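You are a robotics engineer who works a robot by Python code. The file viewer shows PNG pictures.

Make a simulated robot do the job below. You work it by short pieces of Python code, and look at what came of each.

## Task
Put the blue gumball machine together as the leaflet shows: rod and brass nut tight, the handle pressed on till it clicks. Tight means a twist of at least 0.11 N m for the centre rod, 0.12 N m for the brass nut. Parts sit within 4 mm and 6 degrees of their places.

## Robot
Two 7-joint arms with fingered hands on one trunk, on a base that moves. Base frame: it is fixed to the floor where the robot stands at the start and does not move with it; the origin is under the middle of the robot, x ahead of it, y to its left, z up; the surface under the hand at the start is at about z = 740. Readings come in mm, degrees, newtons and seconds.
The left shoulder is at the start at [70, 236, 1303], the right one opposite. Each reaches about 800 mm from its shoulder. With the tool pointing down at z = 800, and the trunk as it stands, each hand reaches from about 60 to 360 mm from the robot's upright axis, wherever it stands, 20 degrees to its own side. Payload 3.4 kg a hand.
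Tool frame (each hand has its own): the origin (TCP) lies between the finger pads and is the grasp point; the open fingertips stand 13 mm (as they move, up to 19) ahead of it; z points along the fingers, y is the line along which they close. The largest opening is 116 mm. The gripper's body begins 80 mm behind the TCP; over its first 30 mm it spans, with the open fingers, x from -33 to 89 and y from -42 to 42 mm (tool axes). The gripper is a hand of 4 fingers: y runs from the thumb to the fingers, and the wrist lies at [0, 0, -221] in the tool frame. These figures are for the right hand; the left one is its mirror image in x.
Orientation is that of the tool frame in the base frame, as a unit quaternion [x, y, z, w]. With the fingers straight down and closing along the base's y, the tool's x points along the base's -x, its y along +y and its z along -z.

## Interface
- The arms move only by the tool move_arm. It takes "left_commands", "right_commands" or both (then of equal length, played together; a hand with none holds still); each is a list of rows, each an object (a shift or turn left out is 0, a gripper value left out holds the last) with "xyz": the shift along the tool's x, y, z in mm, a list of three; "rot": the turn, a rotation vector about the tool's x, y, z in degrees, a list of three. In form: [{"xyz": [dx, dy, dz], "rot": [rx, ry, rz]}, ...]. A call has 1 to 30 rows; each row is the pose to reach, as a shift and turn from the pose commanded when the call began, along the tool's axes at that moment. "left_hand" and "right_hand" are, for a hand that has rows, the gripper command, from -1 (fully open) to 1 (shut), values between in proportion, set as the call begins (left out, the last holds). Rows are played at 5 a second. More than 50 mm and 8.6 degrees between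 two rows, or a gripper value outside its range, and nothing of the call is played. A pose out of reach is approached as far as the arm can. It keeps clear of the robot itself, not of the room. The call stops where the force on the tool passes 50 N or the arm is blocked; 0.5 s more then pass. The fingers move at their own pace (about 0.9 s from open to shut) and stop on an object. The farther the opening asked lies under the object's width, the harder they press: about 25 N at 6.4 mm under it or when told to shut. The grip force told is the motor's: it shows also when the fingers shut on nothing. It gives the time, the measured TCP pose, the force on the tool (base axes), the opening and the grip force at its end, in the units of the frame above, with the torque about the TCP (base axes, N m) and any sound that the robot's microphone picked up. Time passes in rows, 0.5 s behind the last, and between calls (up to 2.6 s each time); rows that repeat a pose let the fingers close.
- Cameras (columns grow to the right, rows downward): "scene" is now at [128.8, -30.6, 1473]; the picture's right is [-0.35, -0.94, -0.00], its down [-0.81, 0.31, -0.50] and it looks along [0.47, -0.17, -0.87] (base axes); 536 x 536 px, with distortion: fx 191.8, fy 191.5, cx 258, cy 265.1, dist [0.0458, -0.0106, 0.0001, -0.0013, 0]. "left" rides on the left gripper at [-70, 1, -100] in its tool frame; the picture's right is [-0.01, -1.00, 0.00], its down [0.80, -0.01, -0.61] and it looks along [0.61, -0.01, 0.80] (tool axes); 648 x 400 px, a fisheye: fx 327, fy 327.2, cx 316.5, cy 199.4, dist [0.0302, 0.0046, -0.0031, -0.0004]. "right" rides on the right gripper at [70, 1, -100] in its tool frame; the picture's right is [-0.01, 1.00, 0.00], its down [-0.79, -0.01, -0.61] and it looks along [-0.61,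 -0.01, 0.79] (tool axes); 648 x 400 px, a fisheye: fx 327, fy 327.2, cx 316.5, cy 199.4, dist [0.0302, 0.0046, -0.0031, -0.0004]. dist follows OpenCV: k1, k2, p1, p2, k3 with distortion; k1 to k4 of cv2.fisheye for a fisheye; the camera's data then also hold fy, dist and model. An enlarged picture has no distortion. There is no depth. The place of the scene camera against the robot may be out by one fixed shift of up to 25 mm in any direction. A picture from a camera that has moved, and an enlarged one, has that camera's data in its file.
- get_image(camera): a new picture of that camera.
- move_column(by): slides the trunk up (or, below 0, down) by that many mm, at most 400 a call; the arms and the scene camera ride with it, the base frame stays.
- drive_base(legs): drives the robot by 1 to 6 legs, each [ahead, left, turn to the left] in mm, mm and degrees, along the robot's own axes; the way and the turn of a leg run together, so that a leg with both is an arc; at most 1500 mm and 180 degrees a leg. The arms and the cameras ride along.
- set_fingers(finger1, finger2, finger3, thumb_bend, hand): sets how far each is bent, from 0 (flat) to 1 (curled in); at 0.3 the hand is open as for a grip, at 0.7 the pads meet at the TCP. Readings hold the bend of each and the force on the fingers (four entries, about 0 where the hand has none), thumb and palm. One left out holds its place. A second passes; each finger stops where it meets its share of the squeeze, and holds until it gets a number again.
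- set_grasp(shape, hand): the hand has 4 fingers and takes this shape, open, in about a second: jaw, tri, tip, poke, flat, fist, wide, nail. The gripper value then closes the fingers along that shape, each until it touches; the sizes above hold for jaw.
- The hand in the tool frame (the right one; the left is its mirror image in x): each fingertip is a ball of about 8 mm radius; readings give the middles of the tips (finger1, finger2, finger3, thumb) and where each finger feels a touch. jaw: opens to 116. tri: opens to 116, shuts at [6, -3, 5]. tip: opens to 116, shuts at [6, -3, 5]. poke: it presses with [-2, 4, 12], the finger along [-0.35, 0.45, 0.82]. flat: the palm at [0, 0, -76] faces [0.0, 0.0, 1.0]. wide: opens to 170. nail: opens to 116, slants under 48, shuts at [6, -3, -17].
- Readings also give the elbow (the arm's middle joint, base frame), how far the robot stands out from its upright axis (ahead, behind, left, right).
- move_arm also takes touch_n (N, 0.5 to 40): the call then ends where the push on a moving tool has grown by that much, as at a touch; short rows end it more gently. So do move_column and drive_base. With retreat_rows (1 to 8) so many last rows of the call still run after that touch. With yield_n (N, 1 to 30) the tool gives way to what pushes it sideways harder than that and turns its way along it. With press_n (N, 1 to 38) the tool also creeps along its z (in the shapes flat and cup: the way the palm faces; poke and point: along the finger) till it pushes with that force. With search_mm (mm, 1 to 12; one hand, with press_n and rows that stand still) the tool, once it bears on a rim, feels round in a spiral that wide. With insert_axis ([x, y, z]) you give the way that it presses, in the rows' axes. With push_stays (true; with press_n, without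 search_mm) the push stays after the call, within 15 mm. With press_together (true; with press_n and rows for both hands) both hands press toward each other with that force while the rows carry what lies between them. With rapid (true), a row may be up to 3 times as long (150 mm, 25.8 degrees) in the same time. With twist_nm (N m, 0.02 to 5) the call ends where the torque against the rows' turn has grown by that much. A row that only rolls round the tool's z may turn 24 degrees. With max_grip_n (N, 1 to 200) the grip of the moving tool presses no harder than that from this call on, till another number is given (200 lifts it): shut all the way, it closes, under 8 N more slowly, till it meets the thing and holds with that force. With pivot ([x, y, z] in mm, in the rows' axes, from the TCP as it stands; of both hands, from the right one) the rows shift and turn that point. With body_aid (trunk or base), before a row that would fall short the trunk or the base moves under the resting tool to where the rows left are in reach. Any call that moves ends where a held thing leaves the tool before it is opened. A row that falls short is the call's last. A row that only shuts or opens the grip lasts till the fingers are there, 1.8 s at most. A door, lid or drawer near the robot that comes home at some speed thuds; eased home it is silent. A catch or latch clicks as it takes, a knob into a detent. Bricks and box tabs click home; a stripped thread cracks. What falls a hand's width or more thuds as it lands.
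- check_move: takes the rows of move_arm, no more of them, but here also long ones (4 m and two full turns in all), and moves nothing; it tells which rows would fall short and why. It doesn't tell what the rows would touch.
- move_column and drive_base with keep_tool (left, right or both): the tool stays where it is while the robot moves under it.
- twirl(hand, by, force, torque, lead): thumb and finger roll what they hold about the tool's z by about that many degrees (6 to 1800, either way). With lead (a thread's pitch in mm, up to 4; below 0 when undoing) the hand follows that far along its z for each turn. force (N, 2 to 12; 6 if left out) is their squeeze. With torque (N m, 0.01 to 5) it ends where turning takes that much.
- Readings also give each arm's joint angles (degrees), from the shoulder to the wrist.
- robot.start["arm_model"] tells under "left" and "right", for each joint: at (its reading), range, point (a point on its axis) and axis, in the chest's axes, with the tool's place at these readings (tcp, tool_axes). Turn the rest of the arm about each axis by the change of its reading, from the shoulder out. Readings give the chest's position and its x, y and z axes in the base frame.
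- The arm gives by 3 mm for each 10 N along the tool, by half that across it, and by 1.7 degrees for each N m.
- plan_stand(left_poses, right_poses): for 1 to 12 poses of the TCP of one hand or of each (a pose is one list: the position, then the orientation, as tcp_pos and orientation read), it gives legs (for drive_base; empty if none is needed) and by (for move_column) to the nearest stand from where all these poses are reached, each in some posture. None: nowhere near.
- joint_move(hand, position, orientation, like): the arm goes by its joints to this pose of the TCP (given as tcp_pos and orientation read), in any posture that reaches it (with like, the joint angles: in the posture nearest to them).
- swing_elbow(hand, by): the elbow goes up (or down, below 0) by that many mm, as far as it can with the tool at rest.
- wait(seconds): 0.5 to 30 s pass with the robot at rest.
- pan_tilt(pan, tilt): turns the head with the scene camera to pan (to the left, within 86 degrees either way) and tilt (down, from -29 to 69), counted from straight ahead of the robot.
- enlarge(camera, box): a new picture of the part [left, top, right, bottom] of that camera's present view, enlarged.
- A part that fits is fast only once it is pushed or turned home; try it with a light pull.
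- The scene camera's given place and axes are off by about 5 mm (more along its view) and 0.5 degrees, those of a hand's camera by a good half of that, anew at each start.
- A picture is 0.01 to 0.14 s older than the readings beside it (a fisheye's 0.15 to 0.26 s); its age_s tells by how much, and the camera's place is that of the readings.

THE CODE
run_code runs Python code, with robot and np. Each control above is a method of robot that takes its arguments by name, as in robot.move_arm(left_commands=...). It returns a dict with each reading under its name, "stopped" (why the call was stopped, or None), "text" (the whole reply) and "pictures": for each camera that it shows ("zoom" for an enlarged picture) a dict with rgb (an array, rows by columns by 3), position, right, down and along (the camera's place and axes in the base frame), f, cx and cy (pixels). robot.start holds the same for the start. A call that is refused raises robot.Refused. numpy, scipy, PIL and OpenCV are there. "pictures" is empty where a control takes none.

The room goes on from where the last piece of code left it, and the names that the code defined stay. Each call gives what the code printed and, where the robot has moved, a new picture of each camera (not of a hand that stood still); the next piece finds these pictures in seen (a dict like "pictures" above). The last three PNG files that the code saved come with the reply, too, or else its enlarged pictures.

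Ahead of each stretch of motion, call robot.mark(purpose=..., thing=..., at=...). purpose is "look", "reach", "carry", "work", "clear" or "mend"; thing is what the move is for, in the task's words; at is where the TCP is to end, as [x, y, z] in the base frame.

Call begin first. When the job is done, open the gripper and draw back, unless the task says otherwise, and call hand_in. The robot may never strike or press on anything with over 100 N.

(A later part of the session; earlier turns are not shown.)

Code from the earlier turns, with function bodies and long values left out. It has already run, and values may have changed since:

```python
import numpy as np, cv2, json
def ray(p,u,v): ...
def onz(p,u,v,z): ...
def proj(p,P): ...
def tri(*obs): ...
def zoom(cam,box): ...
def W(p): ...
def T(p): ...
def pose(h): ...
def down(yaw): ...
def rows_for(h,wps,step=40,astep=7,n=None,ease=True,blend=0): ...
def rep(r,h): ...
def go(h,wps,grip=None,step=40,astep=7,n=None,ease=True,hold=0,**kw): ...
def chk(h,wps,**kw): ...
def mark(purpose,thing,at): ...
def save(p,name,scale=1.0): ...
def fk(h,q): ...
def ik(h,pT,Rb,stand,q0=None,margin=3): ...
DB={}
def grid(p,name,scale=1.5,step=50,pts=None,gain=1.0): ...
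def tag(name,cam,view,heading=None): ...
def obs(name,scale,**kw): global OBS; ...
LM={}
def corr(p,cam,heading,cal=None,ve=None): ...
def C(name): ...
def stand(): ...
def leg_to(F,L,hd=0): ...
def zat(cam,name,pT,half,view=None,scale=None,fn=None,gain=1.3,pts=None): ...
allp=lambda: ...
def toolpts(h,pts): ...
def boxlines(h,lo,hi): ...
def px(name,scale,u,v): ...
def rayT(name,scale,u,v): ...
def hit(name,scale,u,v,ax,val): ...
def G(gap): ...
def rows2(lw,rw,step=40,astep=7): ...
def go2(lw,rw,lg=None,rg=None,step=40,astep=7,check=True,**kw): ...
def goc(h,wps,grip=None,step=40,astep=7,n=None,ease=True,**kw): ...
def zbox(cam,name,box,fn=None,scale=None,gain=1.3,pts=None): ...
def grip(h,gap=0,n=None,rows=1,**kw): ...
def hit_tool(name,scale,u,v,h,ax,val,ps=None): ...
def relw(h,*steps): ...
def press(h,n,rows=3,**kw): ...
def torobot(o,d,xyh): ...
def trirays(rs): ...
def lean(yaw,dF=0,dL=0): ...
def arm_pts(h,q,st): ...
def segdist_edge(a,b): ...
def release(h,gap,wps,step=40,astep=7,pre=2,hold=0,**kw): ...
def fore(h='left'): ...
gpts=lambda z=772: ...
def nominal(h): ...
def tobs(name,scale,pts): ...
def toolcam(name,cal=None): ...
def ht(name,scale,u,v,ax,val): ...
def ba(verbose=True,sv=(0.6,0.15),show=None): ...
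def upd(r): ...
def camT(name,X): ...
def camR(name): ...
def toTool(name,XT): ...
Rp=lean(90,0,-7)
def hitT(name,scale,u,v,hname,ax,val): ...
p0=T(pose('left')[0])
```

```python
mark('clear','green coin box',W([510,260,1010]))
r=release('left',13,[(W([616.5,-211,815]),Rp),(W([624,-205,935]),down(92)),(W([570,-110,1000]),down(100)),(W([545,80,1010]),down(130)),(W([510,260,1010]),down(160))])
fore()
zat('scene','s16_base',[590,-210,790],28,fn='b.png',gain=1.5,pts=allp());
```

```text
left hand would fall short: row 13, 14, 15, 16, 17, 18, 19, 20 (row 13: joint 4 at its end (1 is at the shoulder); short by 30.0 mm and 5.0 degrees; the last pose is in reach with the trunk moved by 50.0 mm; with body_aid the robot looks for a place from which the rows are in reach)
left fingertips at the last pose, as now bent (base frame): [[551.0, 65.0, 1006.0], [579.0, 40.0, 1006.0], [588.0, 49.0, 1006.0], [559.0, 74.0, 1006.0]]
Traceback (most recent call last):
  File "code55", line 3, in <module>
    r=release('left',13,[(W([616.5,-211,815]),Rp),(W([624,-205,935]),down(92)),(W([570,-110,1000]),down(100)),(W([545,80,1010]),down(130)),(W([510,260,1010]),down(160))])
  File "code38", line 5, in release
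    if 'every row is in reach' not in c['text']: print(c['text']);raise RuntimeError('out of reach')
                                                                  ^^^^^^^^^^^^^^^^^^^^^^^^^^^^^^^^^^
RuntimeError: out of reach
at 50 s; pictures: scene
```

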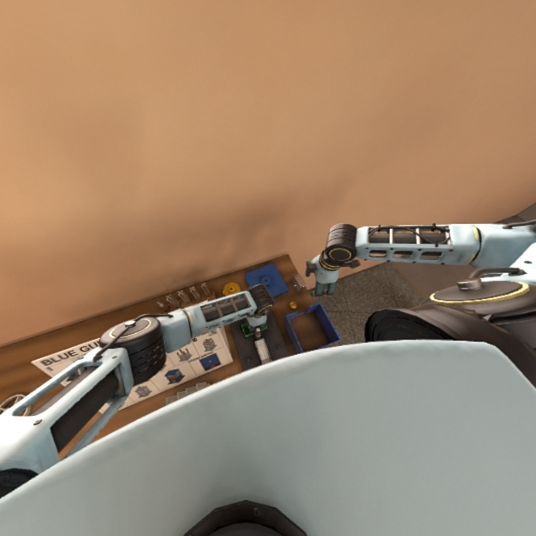

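```python
mark('clear','green coin box',W([520,290,965]))
r=release('left',13,[(W([616.5,-211,815]),Rp),(W([624,-205,935]),down(92)),(W([570,-125,942]),down(100)),(W([560,60,930]),down(130)),(W([520,290,965]),down(160))])
fore()
zat('scene','s16_base',[590,-210,790],28,fn='b.png',gain=1.5,pts=allp());
```

```text
[left] t=55.0 stop=None T=[519.99 289.14 966.1 ] yaw=159.9 zax=[0.006, 0.0, -1.0] F=[ 0.56  0.22 -0.4 ] tq=[-0.01 -0.   -0.01] gap=13.7 gf=0.1 ff=[0.0, 0.1, 0.0, 0.0, 0.1, 0.0] q=[39.7, 115.9, -91.1, 134.9, -112.8, 42.4, 99.2]
    left joints allow a turn about the tool's z of: [350.0, -80.0]
   elbow [ 335.06  359.89 1421.1 ] wrist [ 516.27  287.93 1188.87] forearm axis to leaflet edge 239.0
at 55 s; pictures: scene, left, b.png
```

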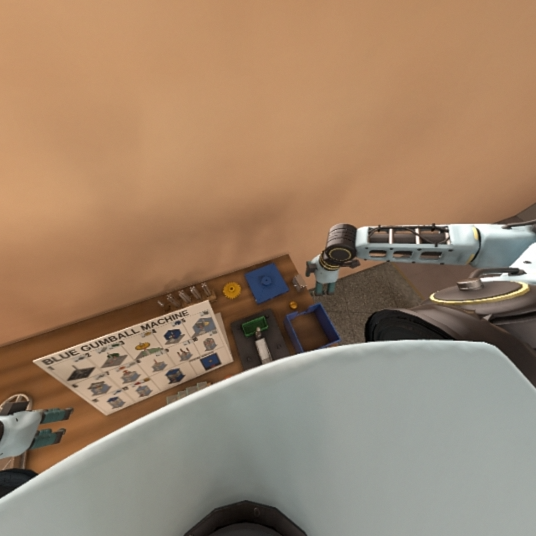

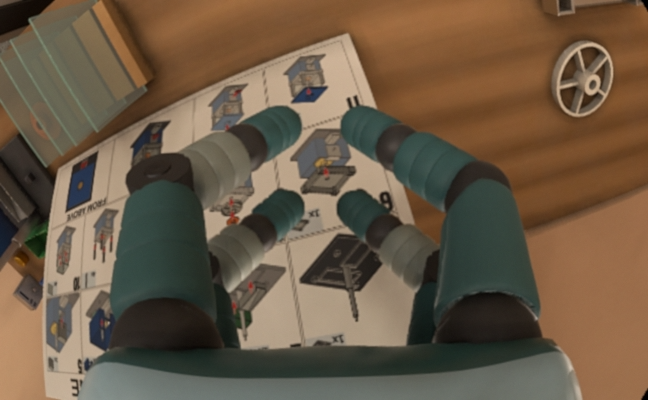

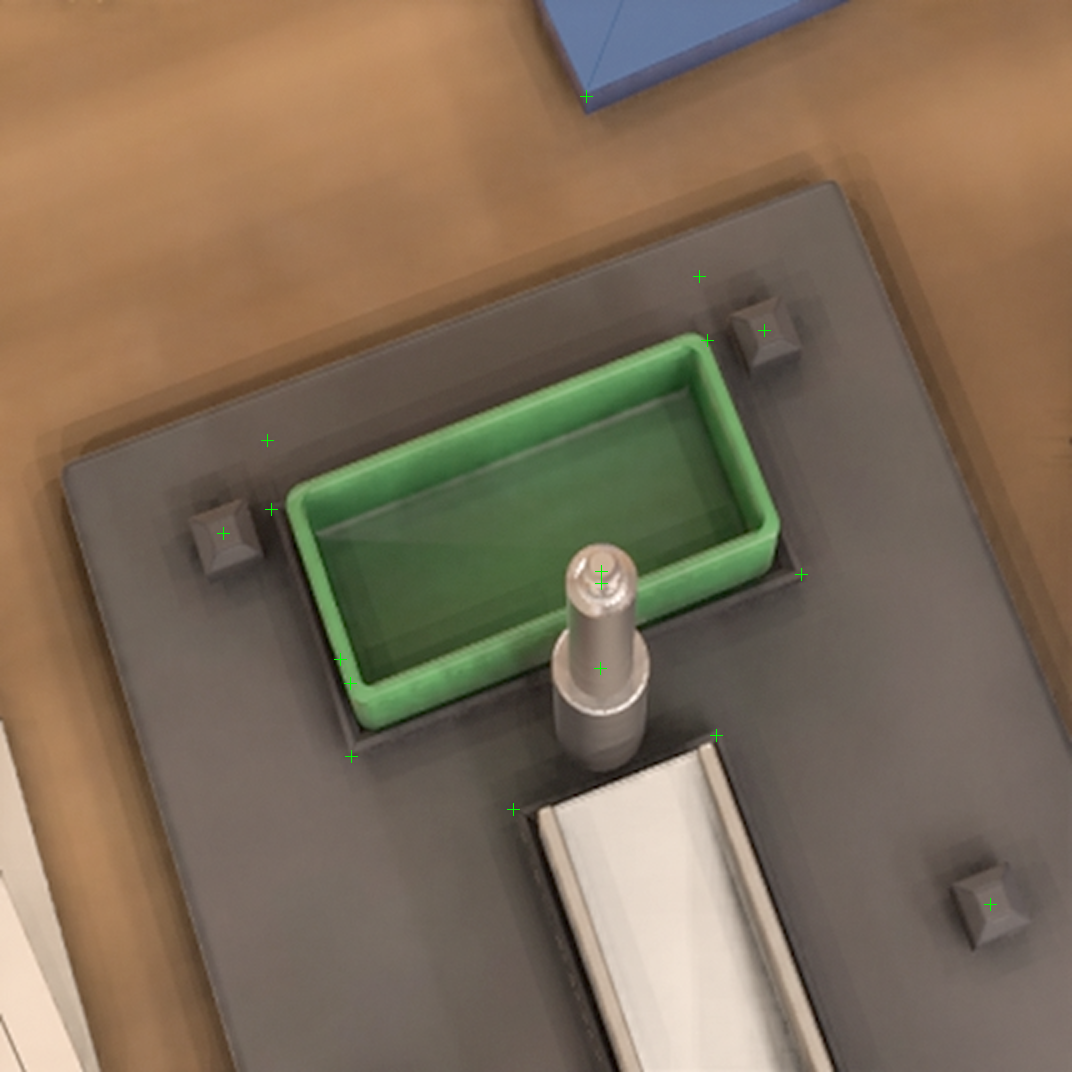

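```python
for k in('bx_nl','bx_fl','bx_fr','bb_nl','c_nr','c_fr','c_nl','c_fl','g_fl','g_fr','g_nr','g_nl'): pass
hide={'bx','bb','c_','g_'}
allp=lambda:[[v] for k,v in LM.items() if k[:2] not in hide]
gt=LM['gear_top']
a,b=hit('r10_far',1.6,265,255,2,gt[2]),hit('r10_far',1.6,367,257,2,gt[2]);print('hub dia',np.linalg.norm(a-b))
a,b=hit('r10_far',1.6,291,255,2,gt[2]),hit('r10_far',1.6,341,256,2,gt[2]);print('hole',np.linalg.norm(a-b))
for z in(745,746,747,748): 
    a,b=hit('r10_far',1.6,176,205,2,z),hit('r10_far',1.6,471,203,2,z);print(z,'disc',np.linalg.norm(a-b),(a+b)/2, hit('r10_far',1.6,322,178,2,z))
mark('reach','yellow gear',W([781,-170,760]))
r=upd(robot.move_column(by=-45));print(stand())
r=upd(robot.set_grasp(shape='tri',hand='right'));rep(r,'right');print(r['right_fingertips'])
```

```text
hub dia 26.00637722221904
hole 12.744064932709943
745 disc 78.07344780699897 [ 782.31 -169.51  745.  ] [ 778.87 -179.47  745.  ]
746 disc 77.81280781596857 [ 781.72 -170.64  746.  ] [ 778.29 -180.57  746.  ]
747 disc 77.55216782493815 [ 781.13 -171.76  747.  ] [ 777.71 -181.66  747.  ]
748 disc 77.29152783390774 [ 780.54 -172.89  748.  ] [ 777.13 -182.75  748.  ]
[ 321.65 -135.95 1302.     -0.2 ]
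[right] t=57.1 stop=None T=[ 620.54 -437.58  905.7 ] yaw=75.6 zax=[-0.003, 0.003, -1.0] F=[-0.63  0.51  0.9 ] tq=[-0.   -0.02  0.04] gap=116.0 gf=0.2 ff=[0.0, 0.0, 0.1, 0.0, 0.0, 0.1] q=[22.2, 82.4, -58.3, 130.0, 60.0, -68.3, -114.7]
[[18.7, 65.1, 5.2], [-19.0, 64.8, 4.6], [-18.4, -64.7, 4.8], [18.3, -66.0, 5.1]]
at 57 s; pictures: scene, right, left
```

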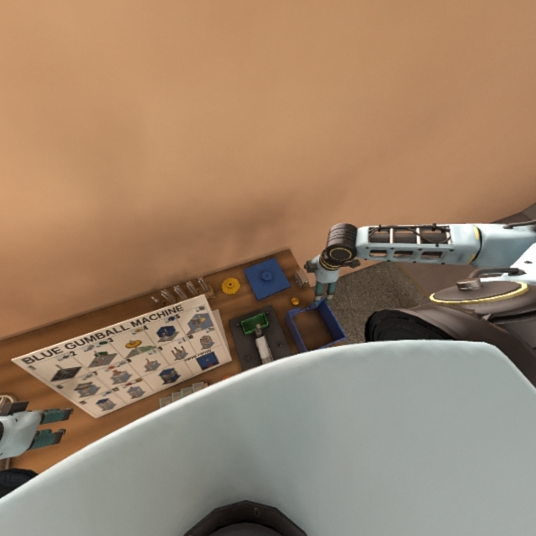

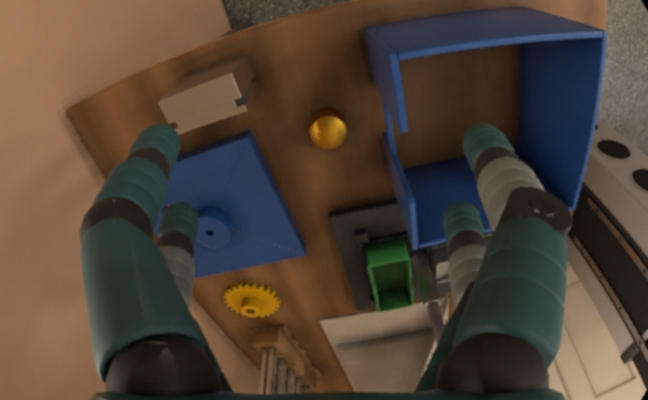

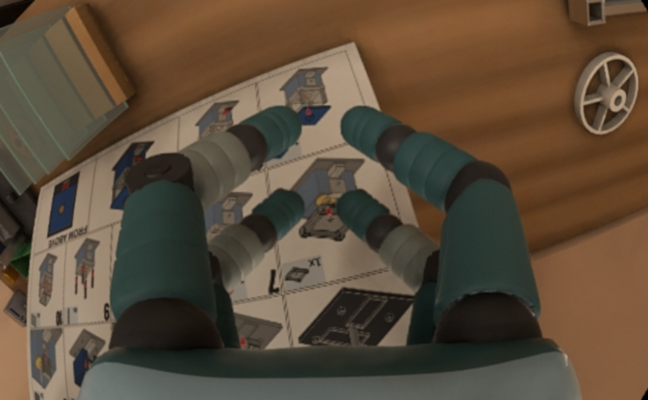

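```python
mark('reach','yellow gear',W([781,-170,762]))
r=goc('right',[(W([740,-240,860]),down(65)),(W([779,-174,812]),down(60))],grip=G(44),hold=1)
print(r['right_fingertips'],r['right_bend'])
zbox('right','r17_gear',[190,30,450,290],'a.png',gain=1.3,pts=allp())
```

```text
[right] t=59.8 stop=None T=[ 778.69 -173.17  811.1 ] yaw=60.0 zax=[0.002, 0.001, -1.0] F=[ 0.04 -0.09 -0.2 ] tq=[-0.03 -0.   -0.02] gap=44.4 gf=0.1 ff=[0.0, 0.1, 0.0, 0.1, 0.1, 0.0] q=[40.7, 10.6, -66.8, 68.6, 41.4, -81.1, -98.7]
    right joints allow a turn about the tool's z of: [200.0, -80.0]
[[19.1, 30.0, 4.5], [-18.8, 30.9, 5.1], [-18.9, -30.2, 3.8], [19.3, -30.1, 4.3]] [0.55, 0.55, 0.55, 0.54]
at 60 s; pictures: scene, right, a.png
```

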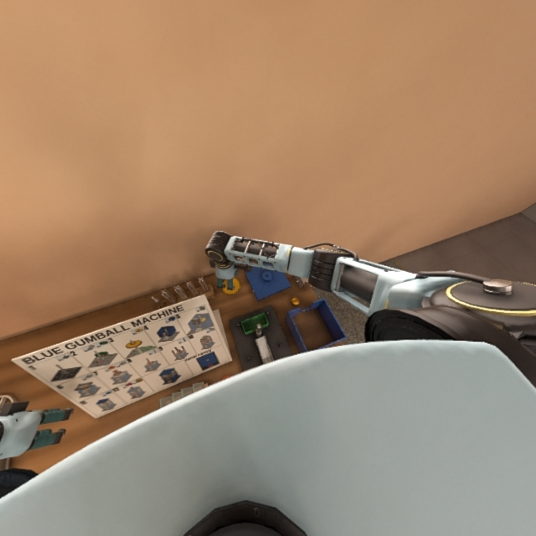

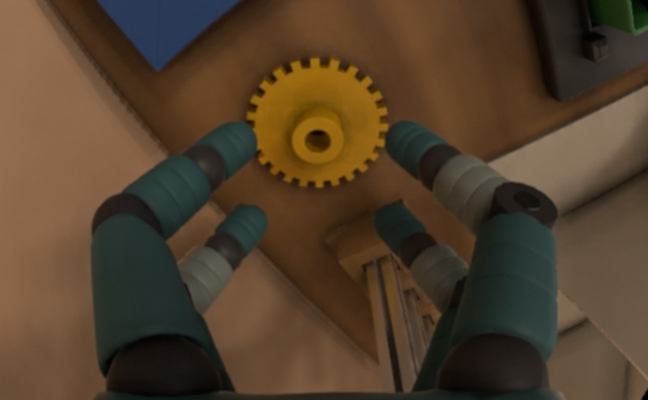

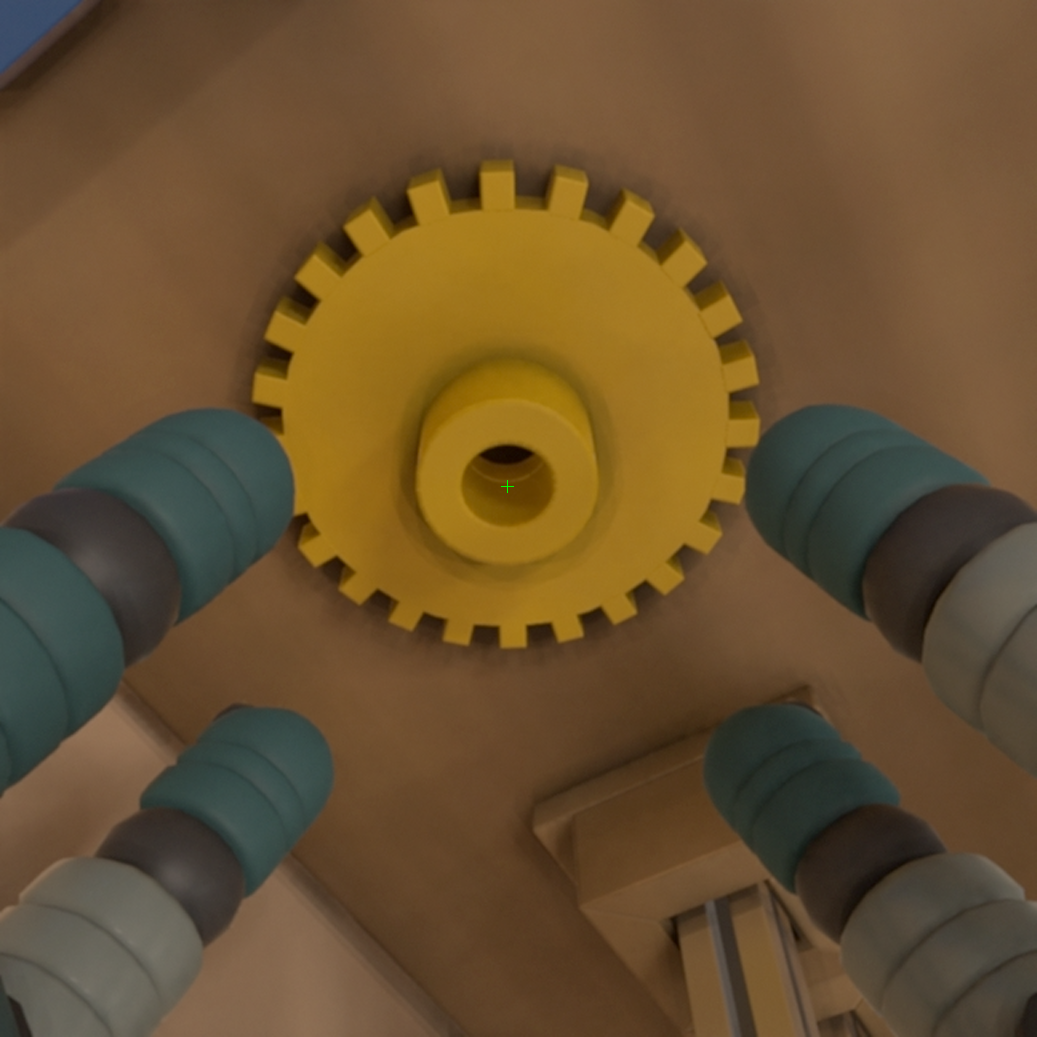

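```python
obs('r17_gear',1.6,gear_top=(508,485))
a,b=hit('r17_gear',1.6,416,482,2,762.5),hit('r17_gear',1.6,599,480,2,762.5);c=(a+b)/2;print(np.linalg.norm(a-b),c)
a,b=hit('r17_gear',1.6,461,485,2,762.5),hit('r17_gear',1.6,555,484,2,762.5);print(np.linalg.norm(a-b))
now=camT('r17_gear',[0,0,0]);d=np.array([c[0],c[1],762.5])-now;print(now,d)
r=goc('right',relw('right',(d*[1,1,0.5],0),(d,0)),step=16,hold=1)
zbox('right','r18_gear',[230,100,410,280],'a.png',gain=1.3,pts=[[camT('r17_gear',[0,0,0])+d]])
```

```text
25.98166893014175 [ 781.05 -171.39  762.5 ]
13.373357911426892
[ 778.13 -174.    812.22] [  2.92   2.61 -49.72]
[right] t=61.2 stop=None T=[ 782.51 -170.28  762.8 ] yaw=60.0 zax=[0.002, 0.001, -1.0] F=[0.08 0.35 0.5 ] tq=[ 0.   -0.03  0.02] gap=44.4 gf=0.0 ff=[0.1, 0.0, 0.0, 0.0, 0.1, 0.0] q=[39.7, 4.8, -68.0, 54.3, 40.3, -72.2, -103.0]
    right joints allow a turn about the tool's z of: [210.0, -70.0]
at 61 s; pictures: scene, right, a.png
```

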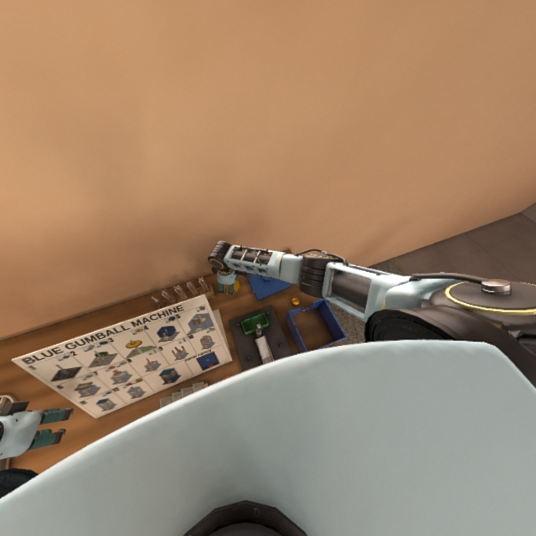

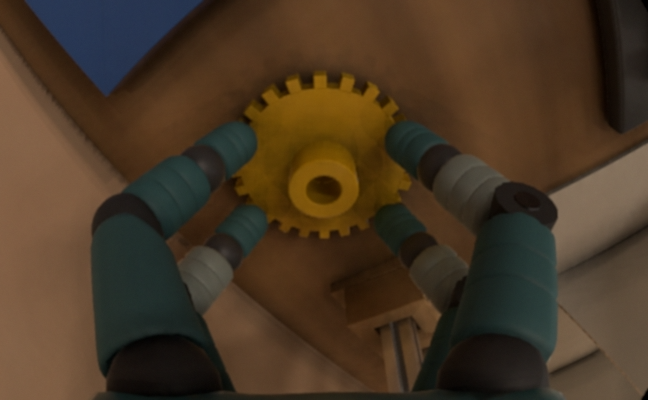

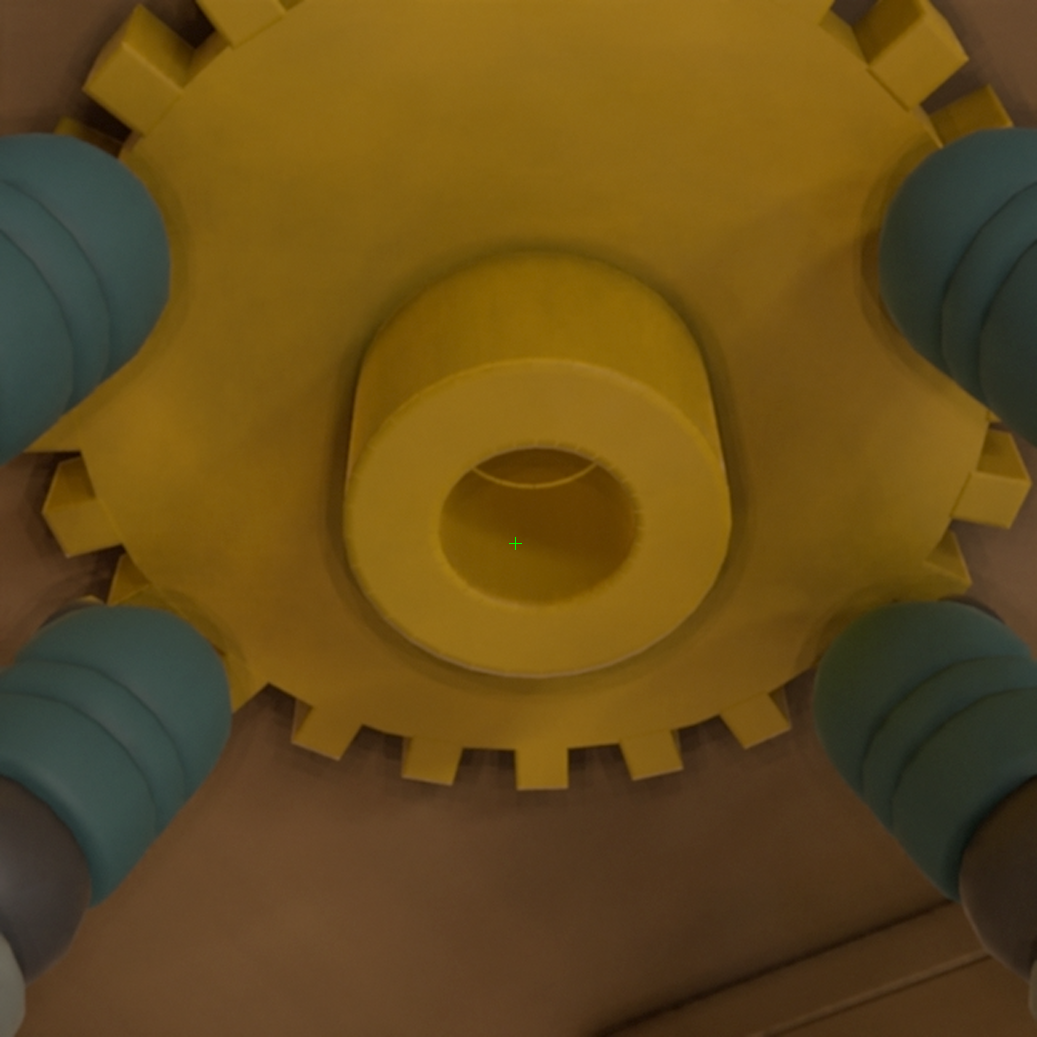

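```python
r=grip('right',0,n=20)
print([l for l in r['text'].split('\n') if l.startswith('right')])
zbox('right','r19_gear',[230,100,410,280],'a.png',gain=1.3)
```

```text
[right] t=63.7 stop=None T=[ 782.67 -170.43  762.6 ] yaw=60.0 zax=[0.002, 0.001, -1.0] F=[0.56 0.76 0.1 ] tq=[-0.02 -0.02  0.  ] gap=0.1 gf=20.2 ff=[0.1, 0.0, 0.0, 0.0, 0.0, 0.0] q=[39.7, 4.9, -68.0, 54.4, 40.3, -72.1, -103.0]
    right joints allow a turn about the tool's z of: [210.0, -70.0]
   tips [[19.0, 3.4, 5.0], [-19.3, 4.0, 5.3], [-18.4, -6.2, 3.6], [18.9, -5.9, 4.3]]
['right_tcp_pos: [667.3, -443.1, 762.6]', 'right_orientation: [-0.331, 0.943, 0.0, 0.001]', 'right_ft_force: [0.8, 0.5, 0.1]', 'right_mean force: [0.09, -0.06, 0.18]', 'right_torque: [-0.02, -0.01, 0.0]', 'right_finger_gap: 0.1', 'right_finger_force: 20.2', 'right_shape: tri', 'right_bend: [0.72, 0.72, 0.71, 0.71]', 'right_finger forces: [0.1, 0.0, 0.0, 0.0, 0.0, 0.0]', 'right_fingertips: [[19.0, 3.4, 5.0], [-19.3, 4.0, 5.3], [-18.4, -6.2, 3.6], [18.9, -5.9, 4.3]]', 'right_joint angles: [39.7, 4.9, -68.0, 54.4, 40.3, -72.1, -103.0]', 'right_elbow: [400.5, -550.5, 1095.6]', "right joints allow a turn about the tool's z of: [210.0, -70.0]"]
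at 64 s; pictures: scene, right, a.png
```

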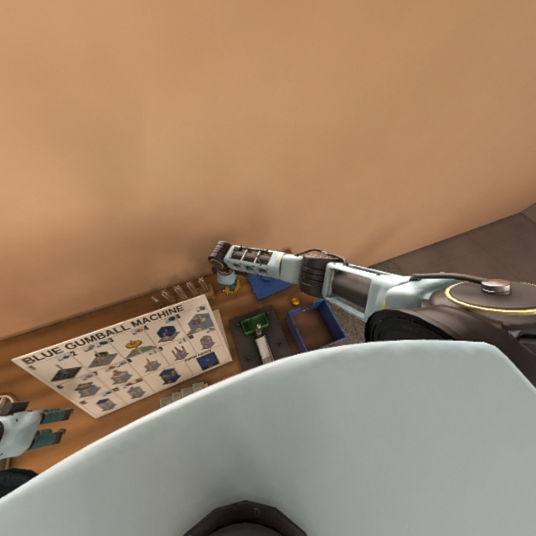

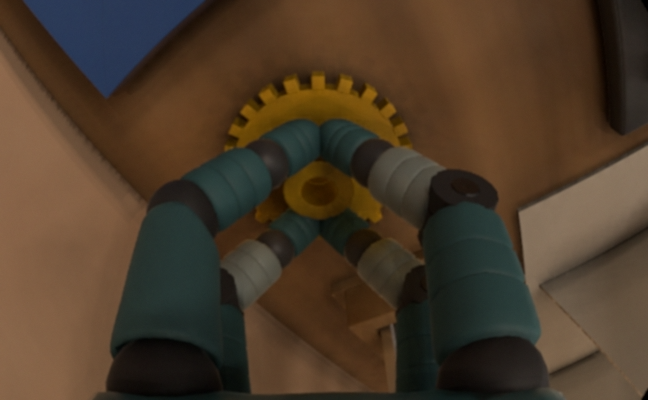

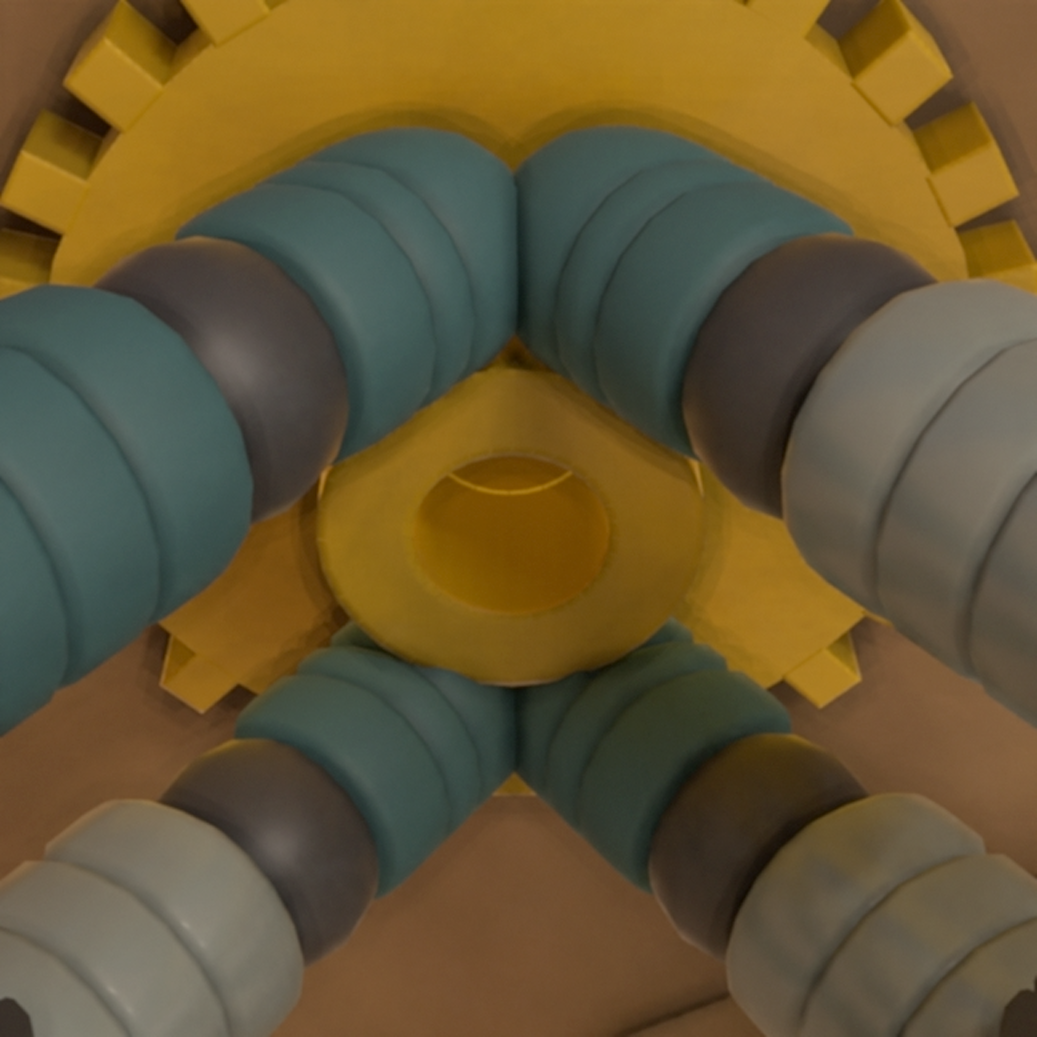

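```python
hub=ht('r19_gear',1.6,511,533,2,0);print(hub)
mark('mend','yellow gear',pose('right')[0]+pose('right')[1].apply([-19,0,0]))
dx=hub[0]-19;dy=hub[1]
rows=[{'xyz':[0,0,0]}]*2+[{'xyz':[dx*s,dy*s,0]} for s in(.3,.7,1,1)]
r=upd(robot.move_arm(right_commands=rows,right_hand=G(42)));rep(r,'right')
zbox('right','r20_gear',[230,60,410,240],'a.png',gain=1.3,pts=[[camT('r19_gear',[0,0,0])]])
print(ht('r20_gear',1.6,518,518,2,0))
```

```text
[ 0.77 -1.06  0.  ]
[right] t=65.9 stop=None T=[ 792.43 -155.26  762.8 ] yaw=60.0 zax=[0.002, 0.001, -1.0] F=[-0.43 -0.27 -0.2 ] tq=[ 0.01  0.01 -0.01] gap=42.5 gf=0.2 ff=[0.1, 0.0, 0.0, 0.1, 0.0, 0.0] q=[41.8, -0.4, -67.7, 46.3, 40.7, -70.5, -104.9]
    right joints allow a turn about the tool's z of: [220.0, -70.0]
[19.86 -0.61  0.  ]
at 66 s; pictures: scene, right, a.png
```

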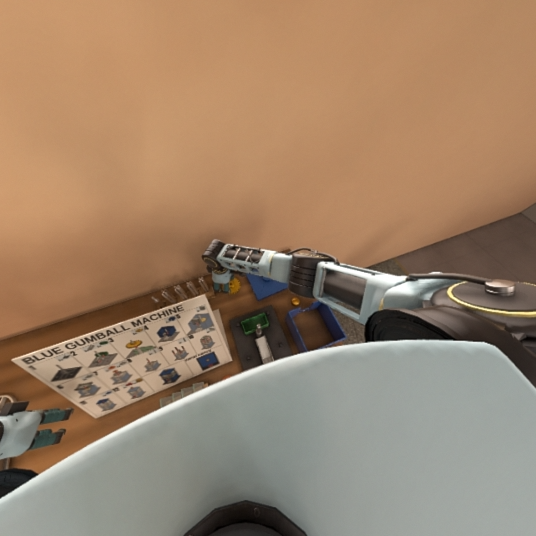

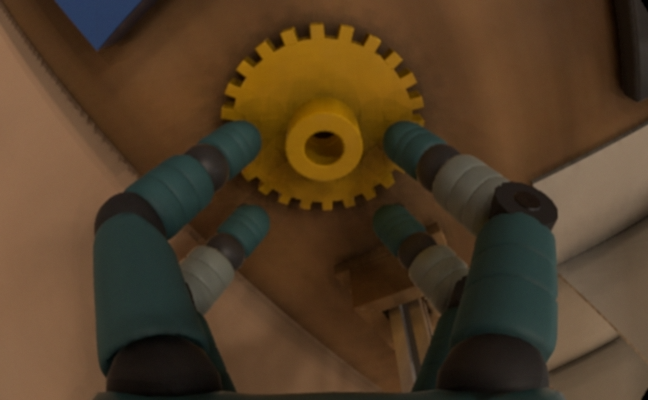

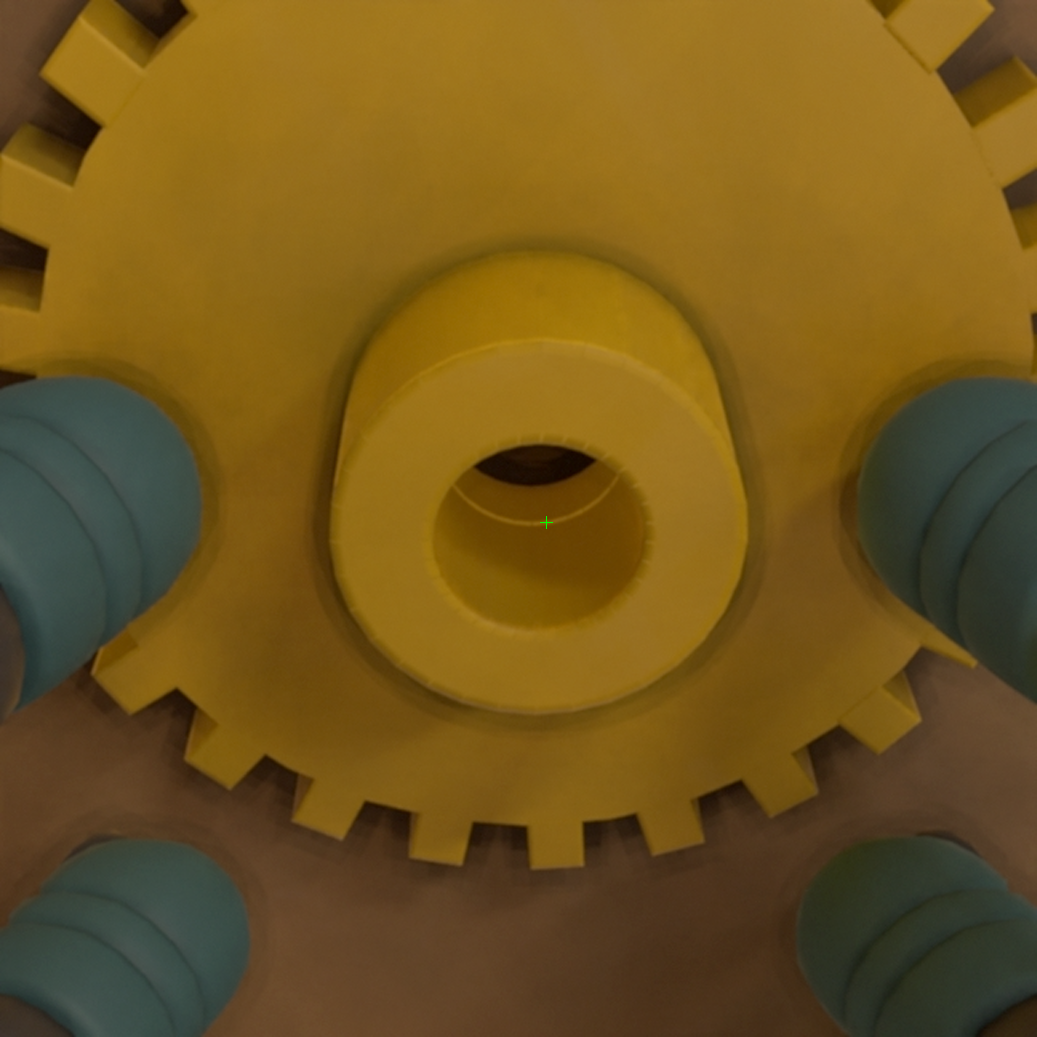

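```python
print(ht('r20_gear',1.6,540,536,2,0))
r=grip('right',0,n=12)
zbox('right','r21_gear',[230,60,410,240],'a.png',gain=1.3)
```

```text
[18.61  0.76  0.  ]
[right] t=67.4 stop=None T=[ 792.43 -155.26  762.8 ] yaw=60.0 zax=[0.002, 0.001, -1.0] F=[ 0.8   0.42 -0.6 ] tq=[-0.    0.01  0.02] gap=20.4 gf=0.0 ff=[0.1, 0.0, 0.0, 0.1, 0.1, 0.0] q=[41.8, -0.4, -67.7, 46.3, 40.7, -70.5, -104.8]
    right joints allow a turn about the tool's z of: [220.0, -70.0]
   tips [[19.5, 21.6, 4.7], [-18.7, 8.8, 4.9], [-19.0, -13.1, 3.5], [18.7, -21.2, 4.1]]
at 68 s; pictures: scene, right, a.png
```

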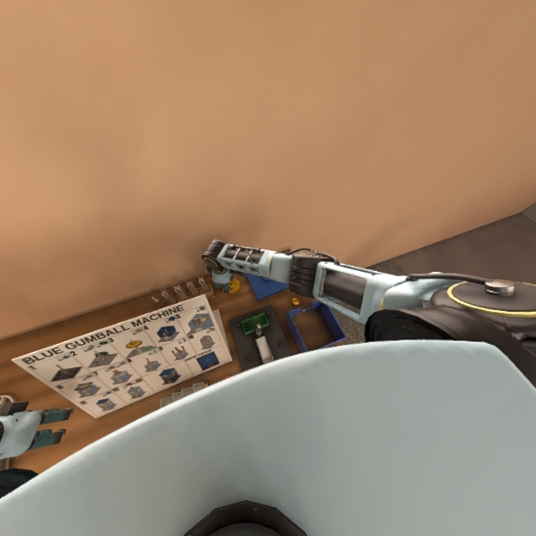

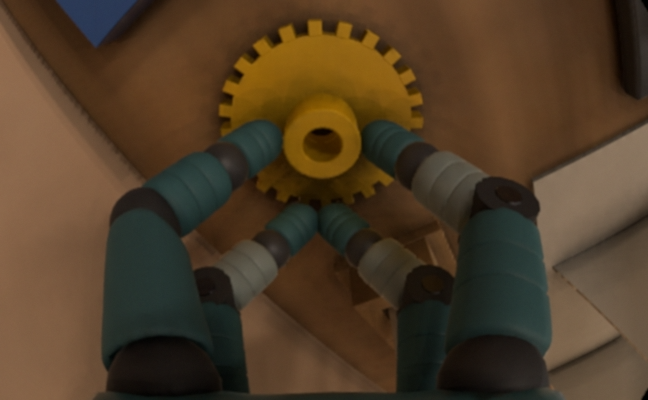

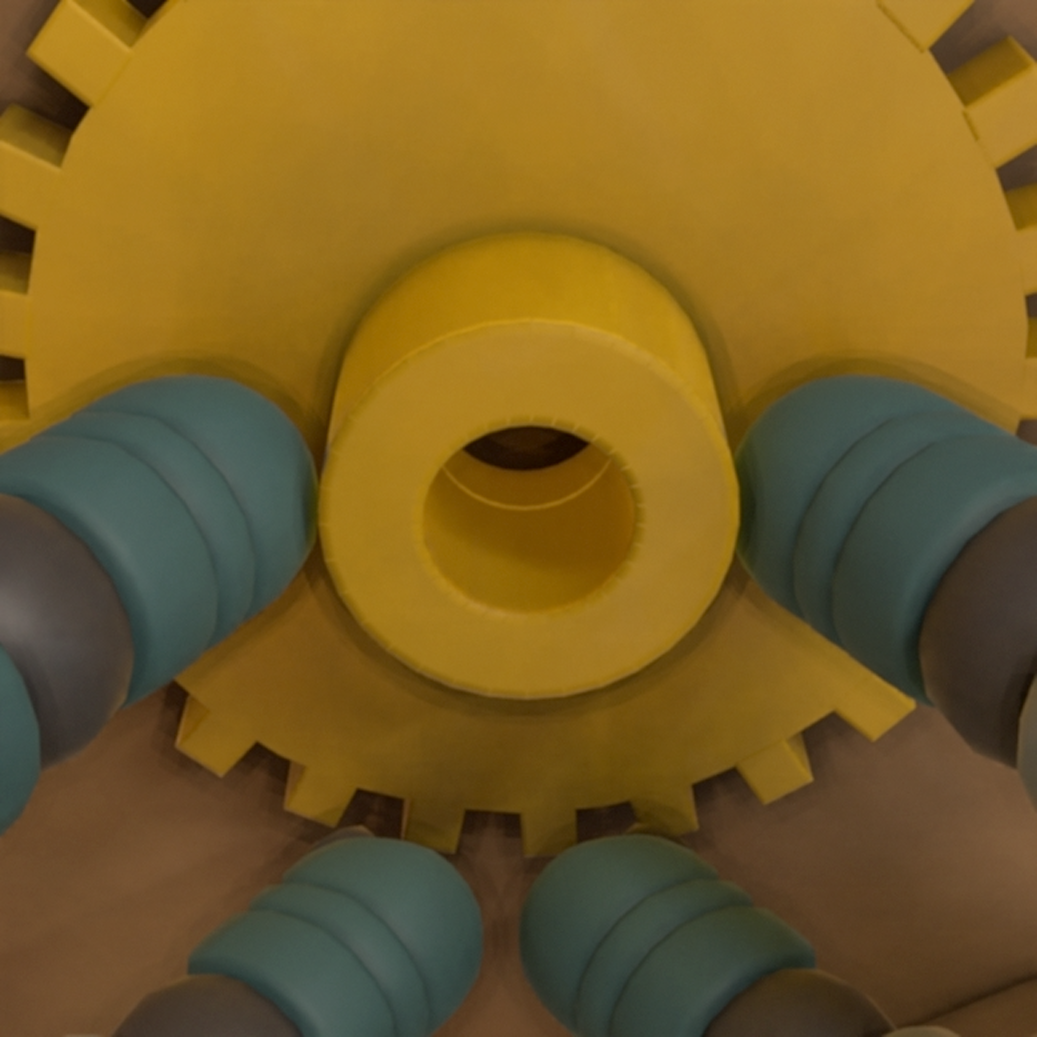

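```python
r=upd(robot.wait(seconds=0.8));rep(r,'right');print(r['right_fingertips'])
zbox('right','r22_gear',[230,60,410,240],'a.png',gain=1.3)
```

```text
[right] t=68.8 stop=None T=[ 792.43 -155.26  762.7 ] yaw=60.0 zax=[0.002, 0.001, -1.0] F=[-0.75 -0.83 -1.  ] tq=[0.   0.02 0.  ] gap=14.7 gf=12.7 ff=[10.5, 0.0, 0.0, 0.0, 10.5, 0.0] q=[41.8, -0.4, -67.7, 46.3, 40.7, -70.5, -104.8]
[[18.8, 17.7, 4.3], [-18.8, 4.2, 4.5], [-19.4, -6.8, 3.7], [18.8, -18.1, 4.1]]
at 69 s; pictures: scene, a.png
```

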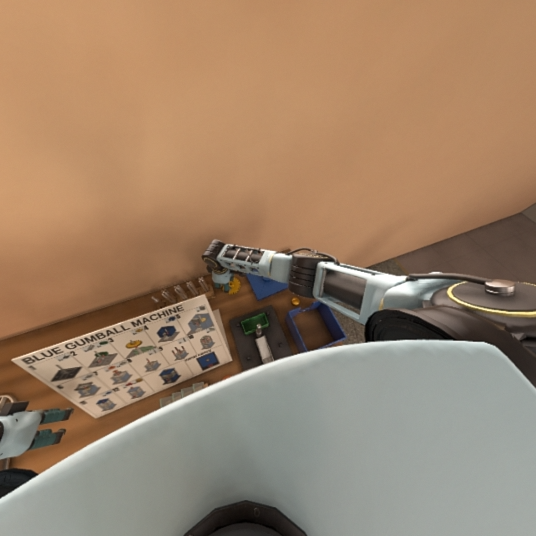

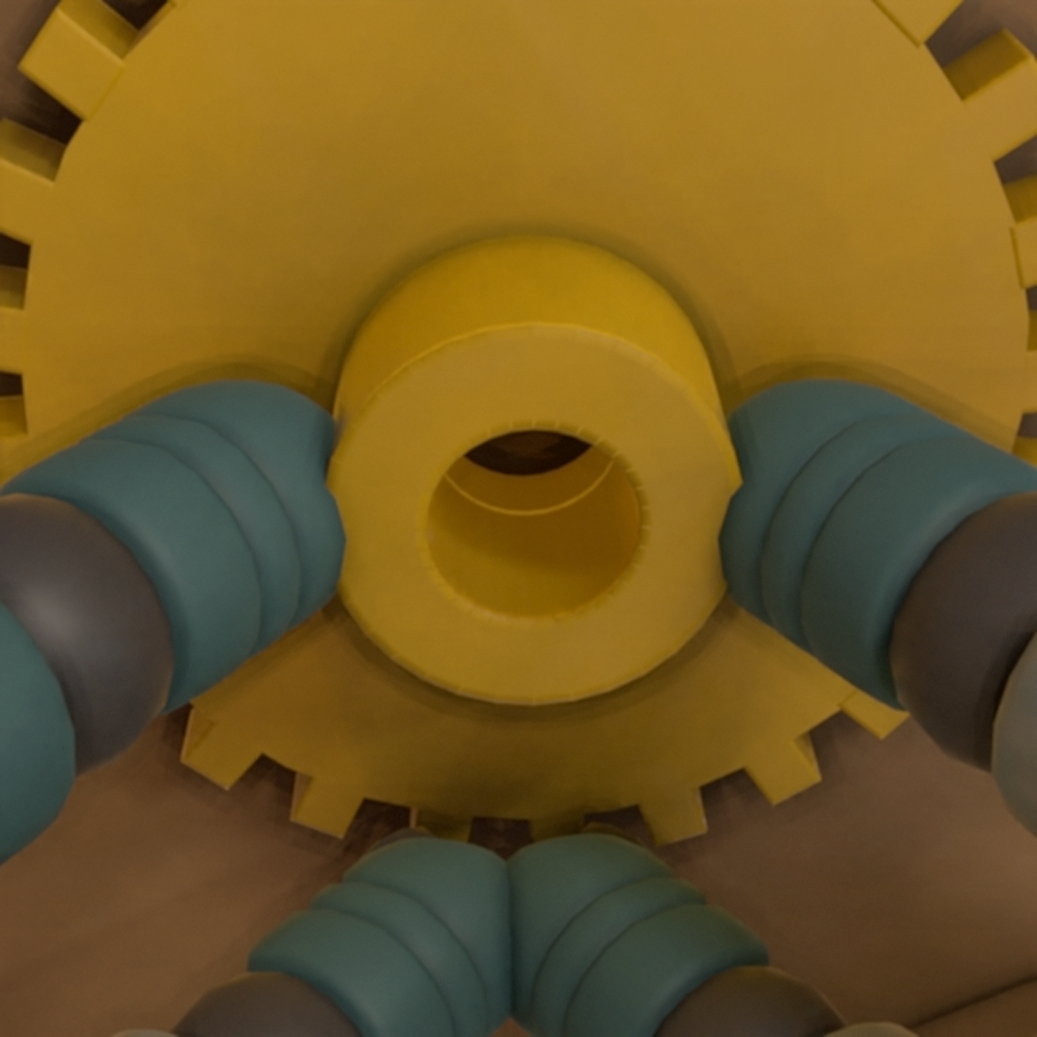

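```python
hub=ht('r22_gear',1.6,535,524,2,0);print(hub)
def tcp_for(X_T,X_tool,R): return W(X_T)-R.apply(X_tool)
SP=np.array([557.0,-210.2])
Rq=down(45);hb=hub+[0,0,22.5]
mark('carry','yellow gear',tcp_for([*SP,821],hb,Rq))
p=T(pose('right')[0])
r=goc('right',[(W(p+[-3,-3,35]),None),(tcp_for([690,-205,900],hb,down(52)),down(52)),(tcp_for([600,-210,935],hb,Rq),Rq),(tcp_for([*SP,926],hb,Rq),Rq)],hold=2)
g=robot.get_image(camera='right')['pictures']['right'];DB['r23_full']=g;tag('r23_full','right','r23')
zbox('right','r23_gear',[230,60,410,240],'a.png',gain=1.3)
zat('scene','s23_base',[557,-210,900],36,fn='b.png',gain=1.4,pts=allp());
```

```text
[19.45  0.44 -0.  ]
[right] t=71.8 stop=None T=[ 569.79 -197.84  946.6 ] yaw=45.2 zax=[-0.001, -0.003, -1.0] F=[ 0.07 -0.72 -0.8 ] tq=[ 0.02 -0.02 -0.01] gap=14.6 gf=12.5 ff=[10.6, 0.1, 0.0, 0.1, 10.6, 0.0] q=[39.2, 33.2, -78.6, 133.4, 46.3, -103.6, -45.2]
    right joints allow a turn about the tool's z of: [230.0, -140.0]
at 72 s; pictures: scene, right, a.png, b.png
```

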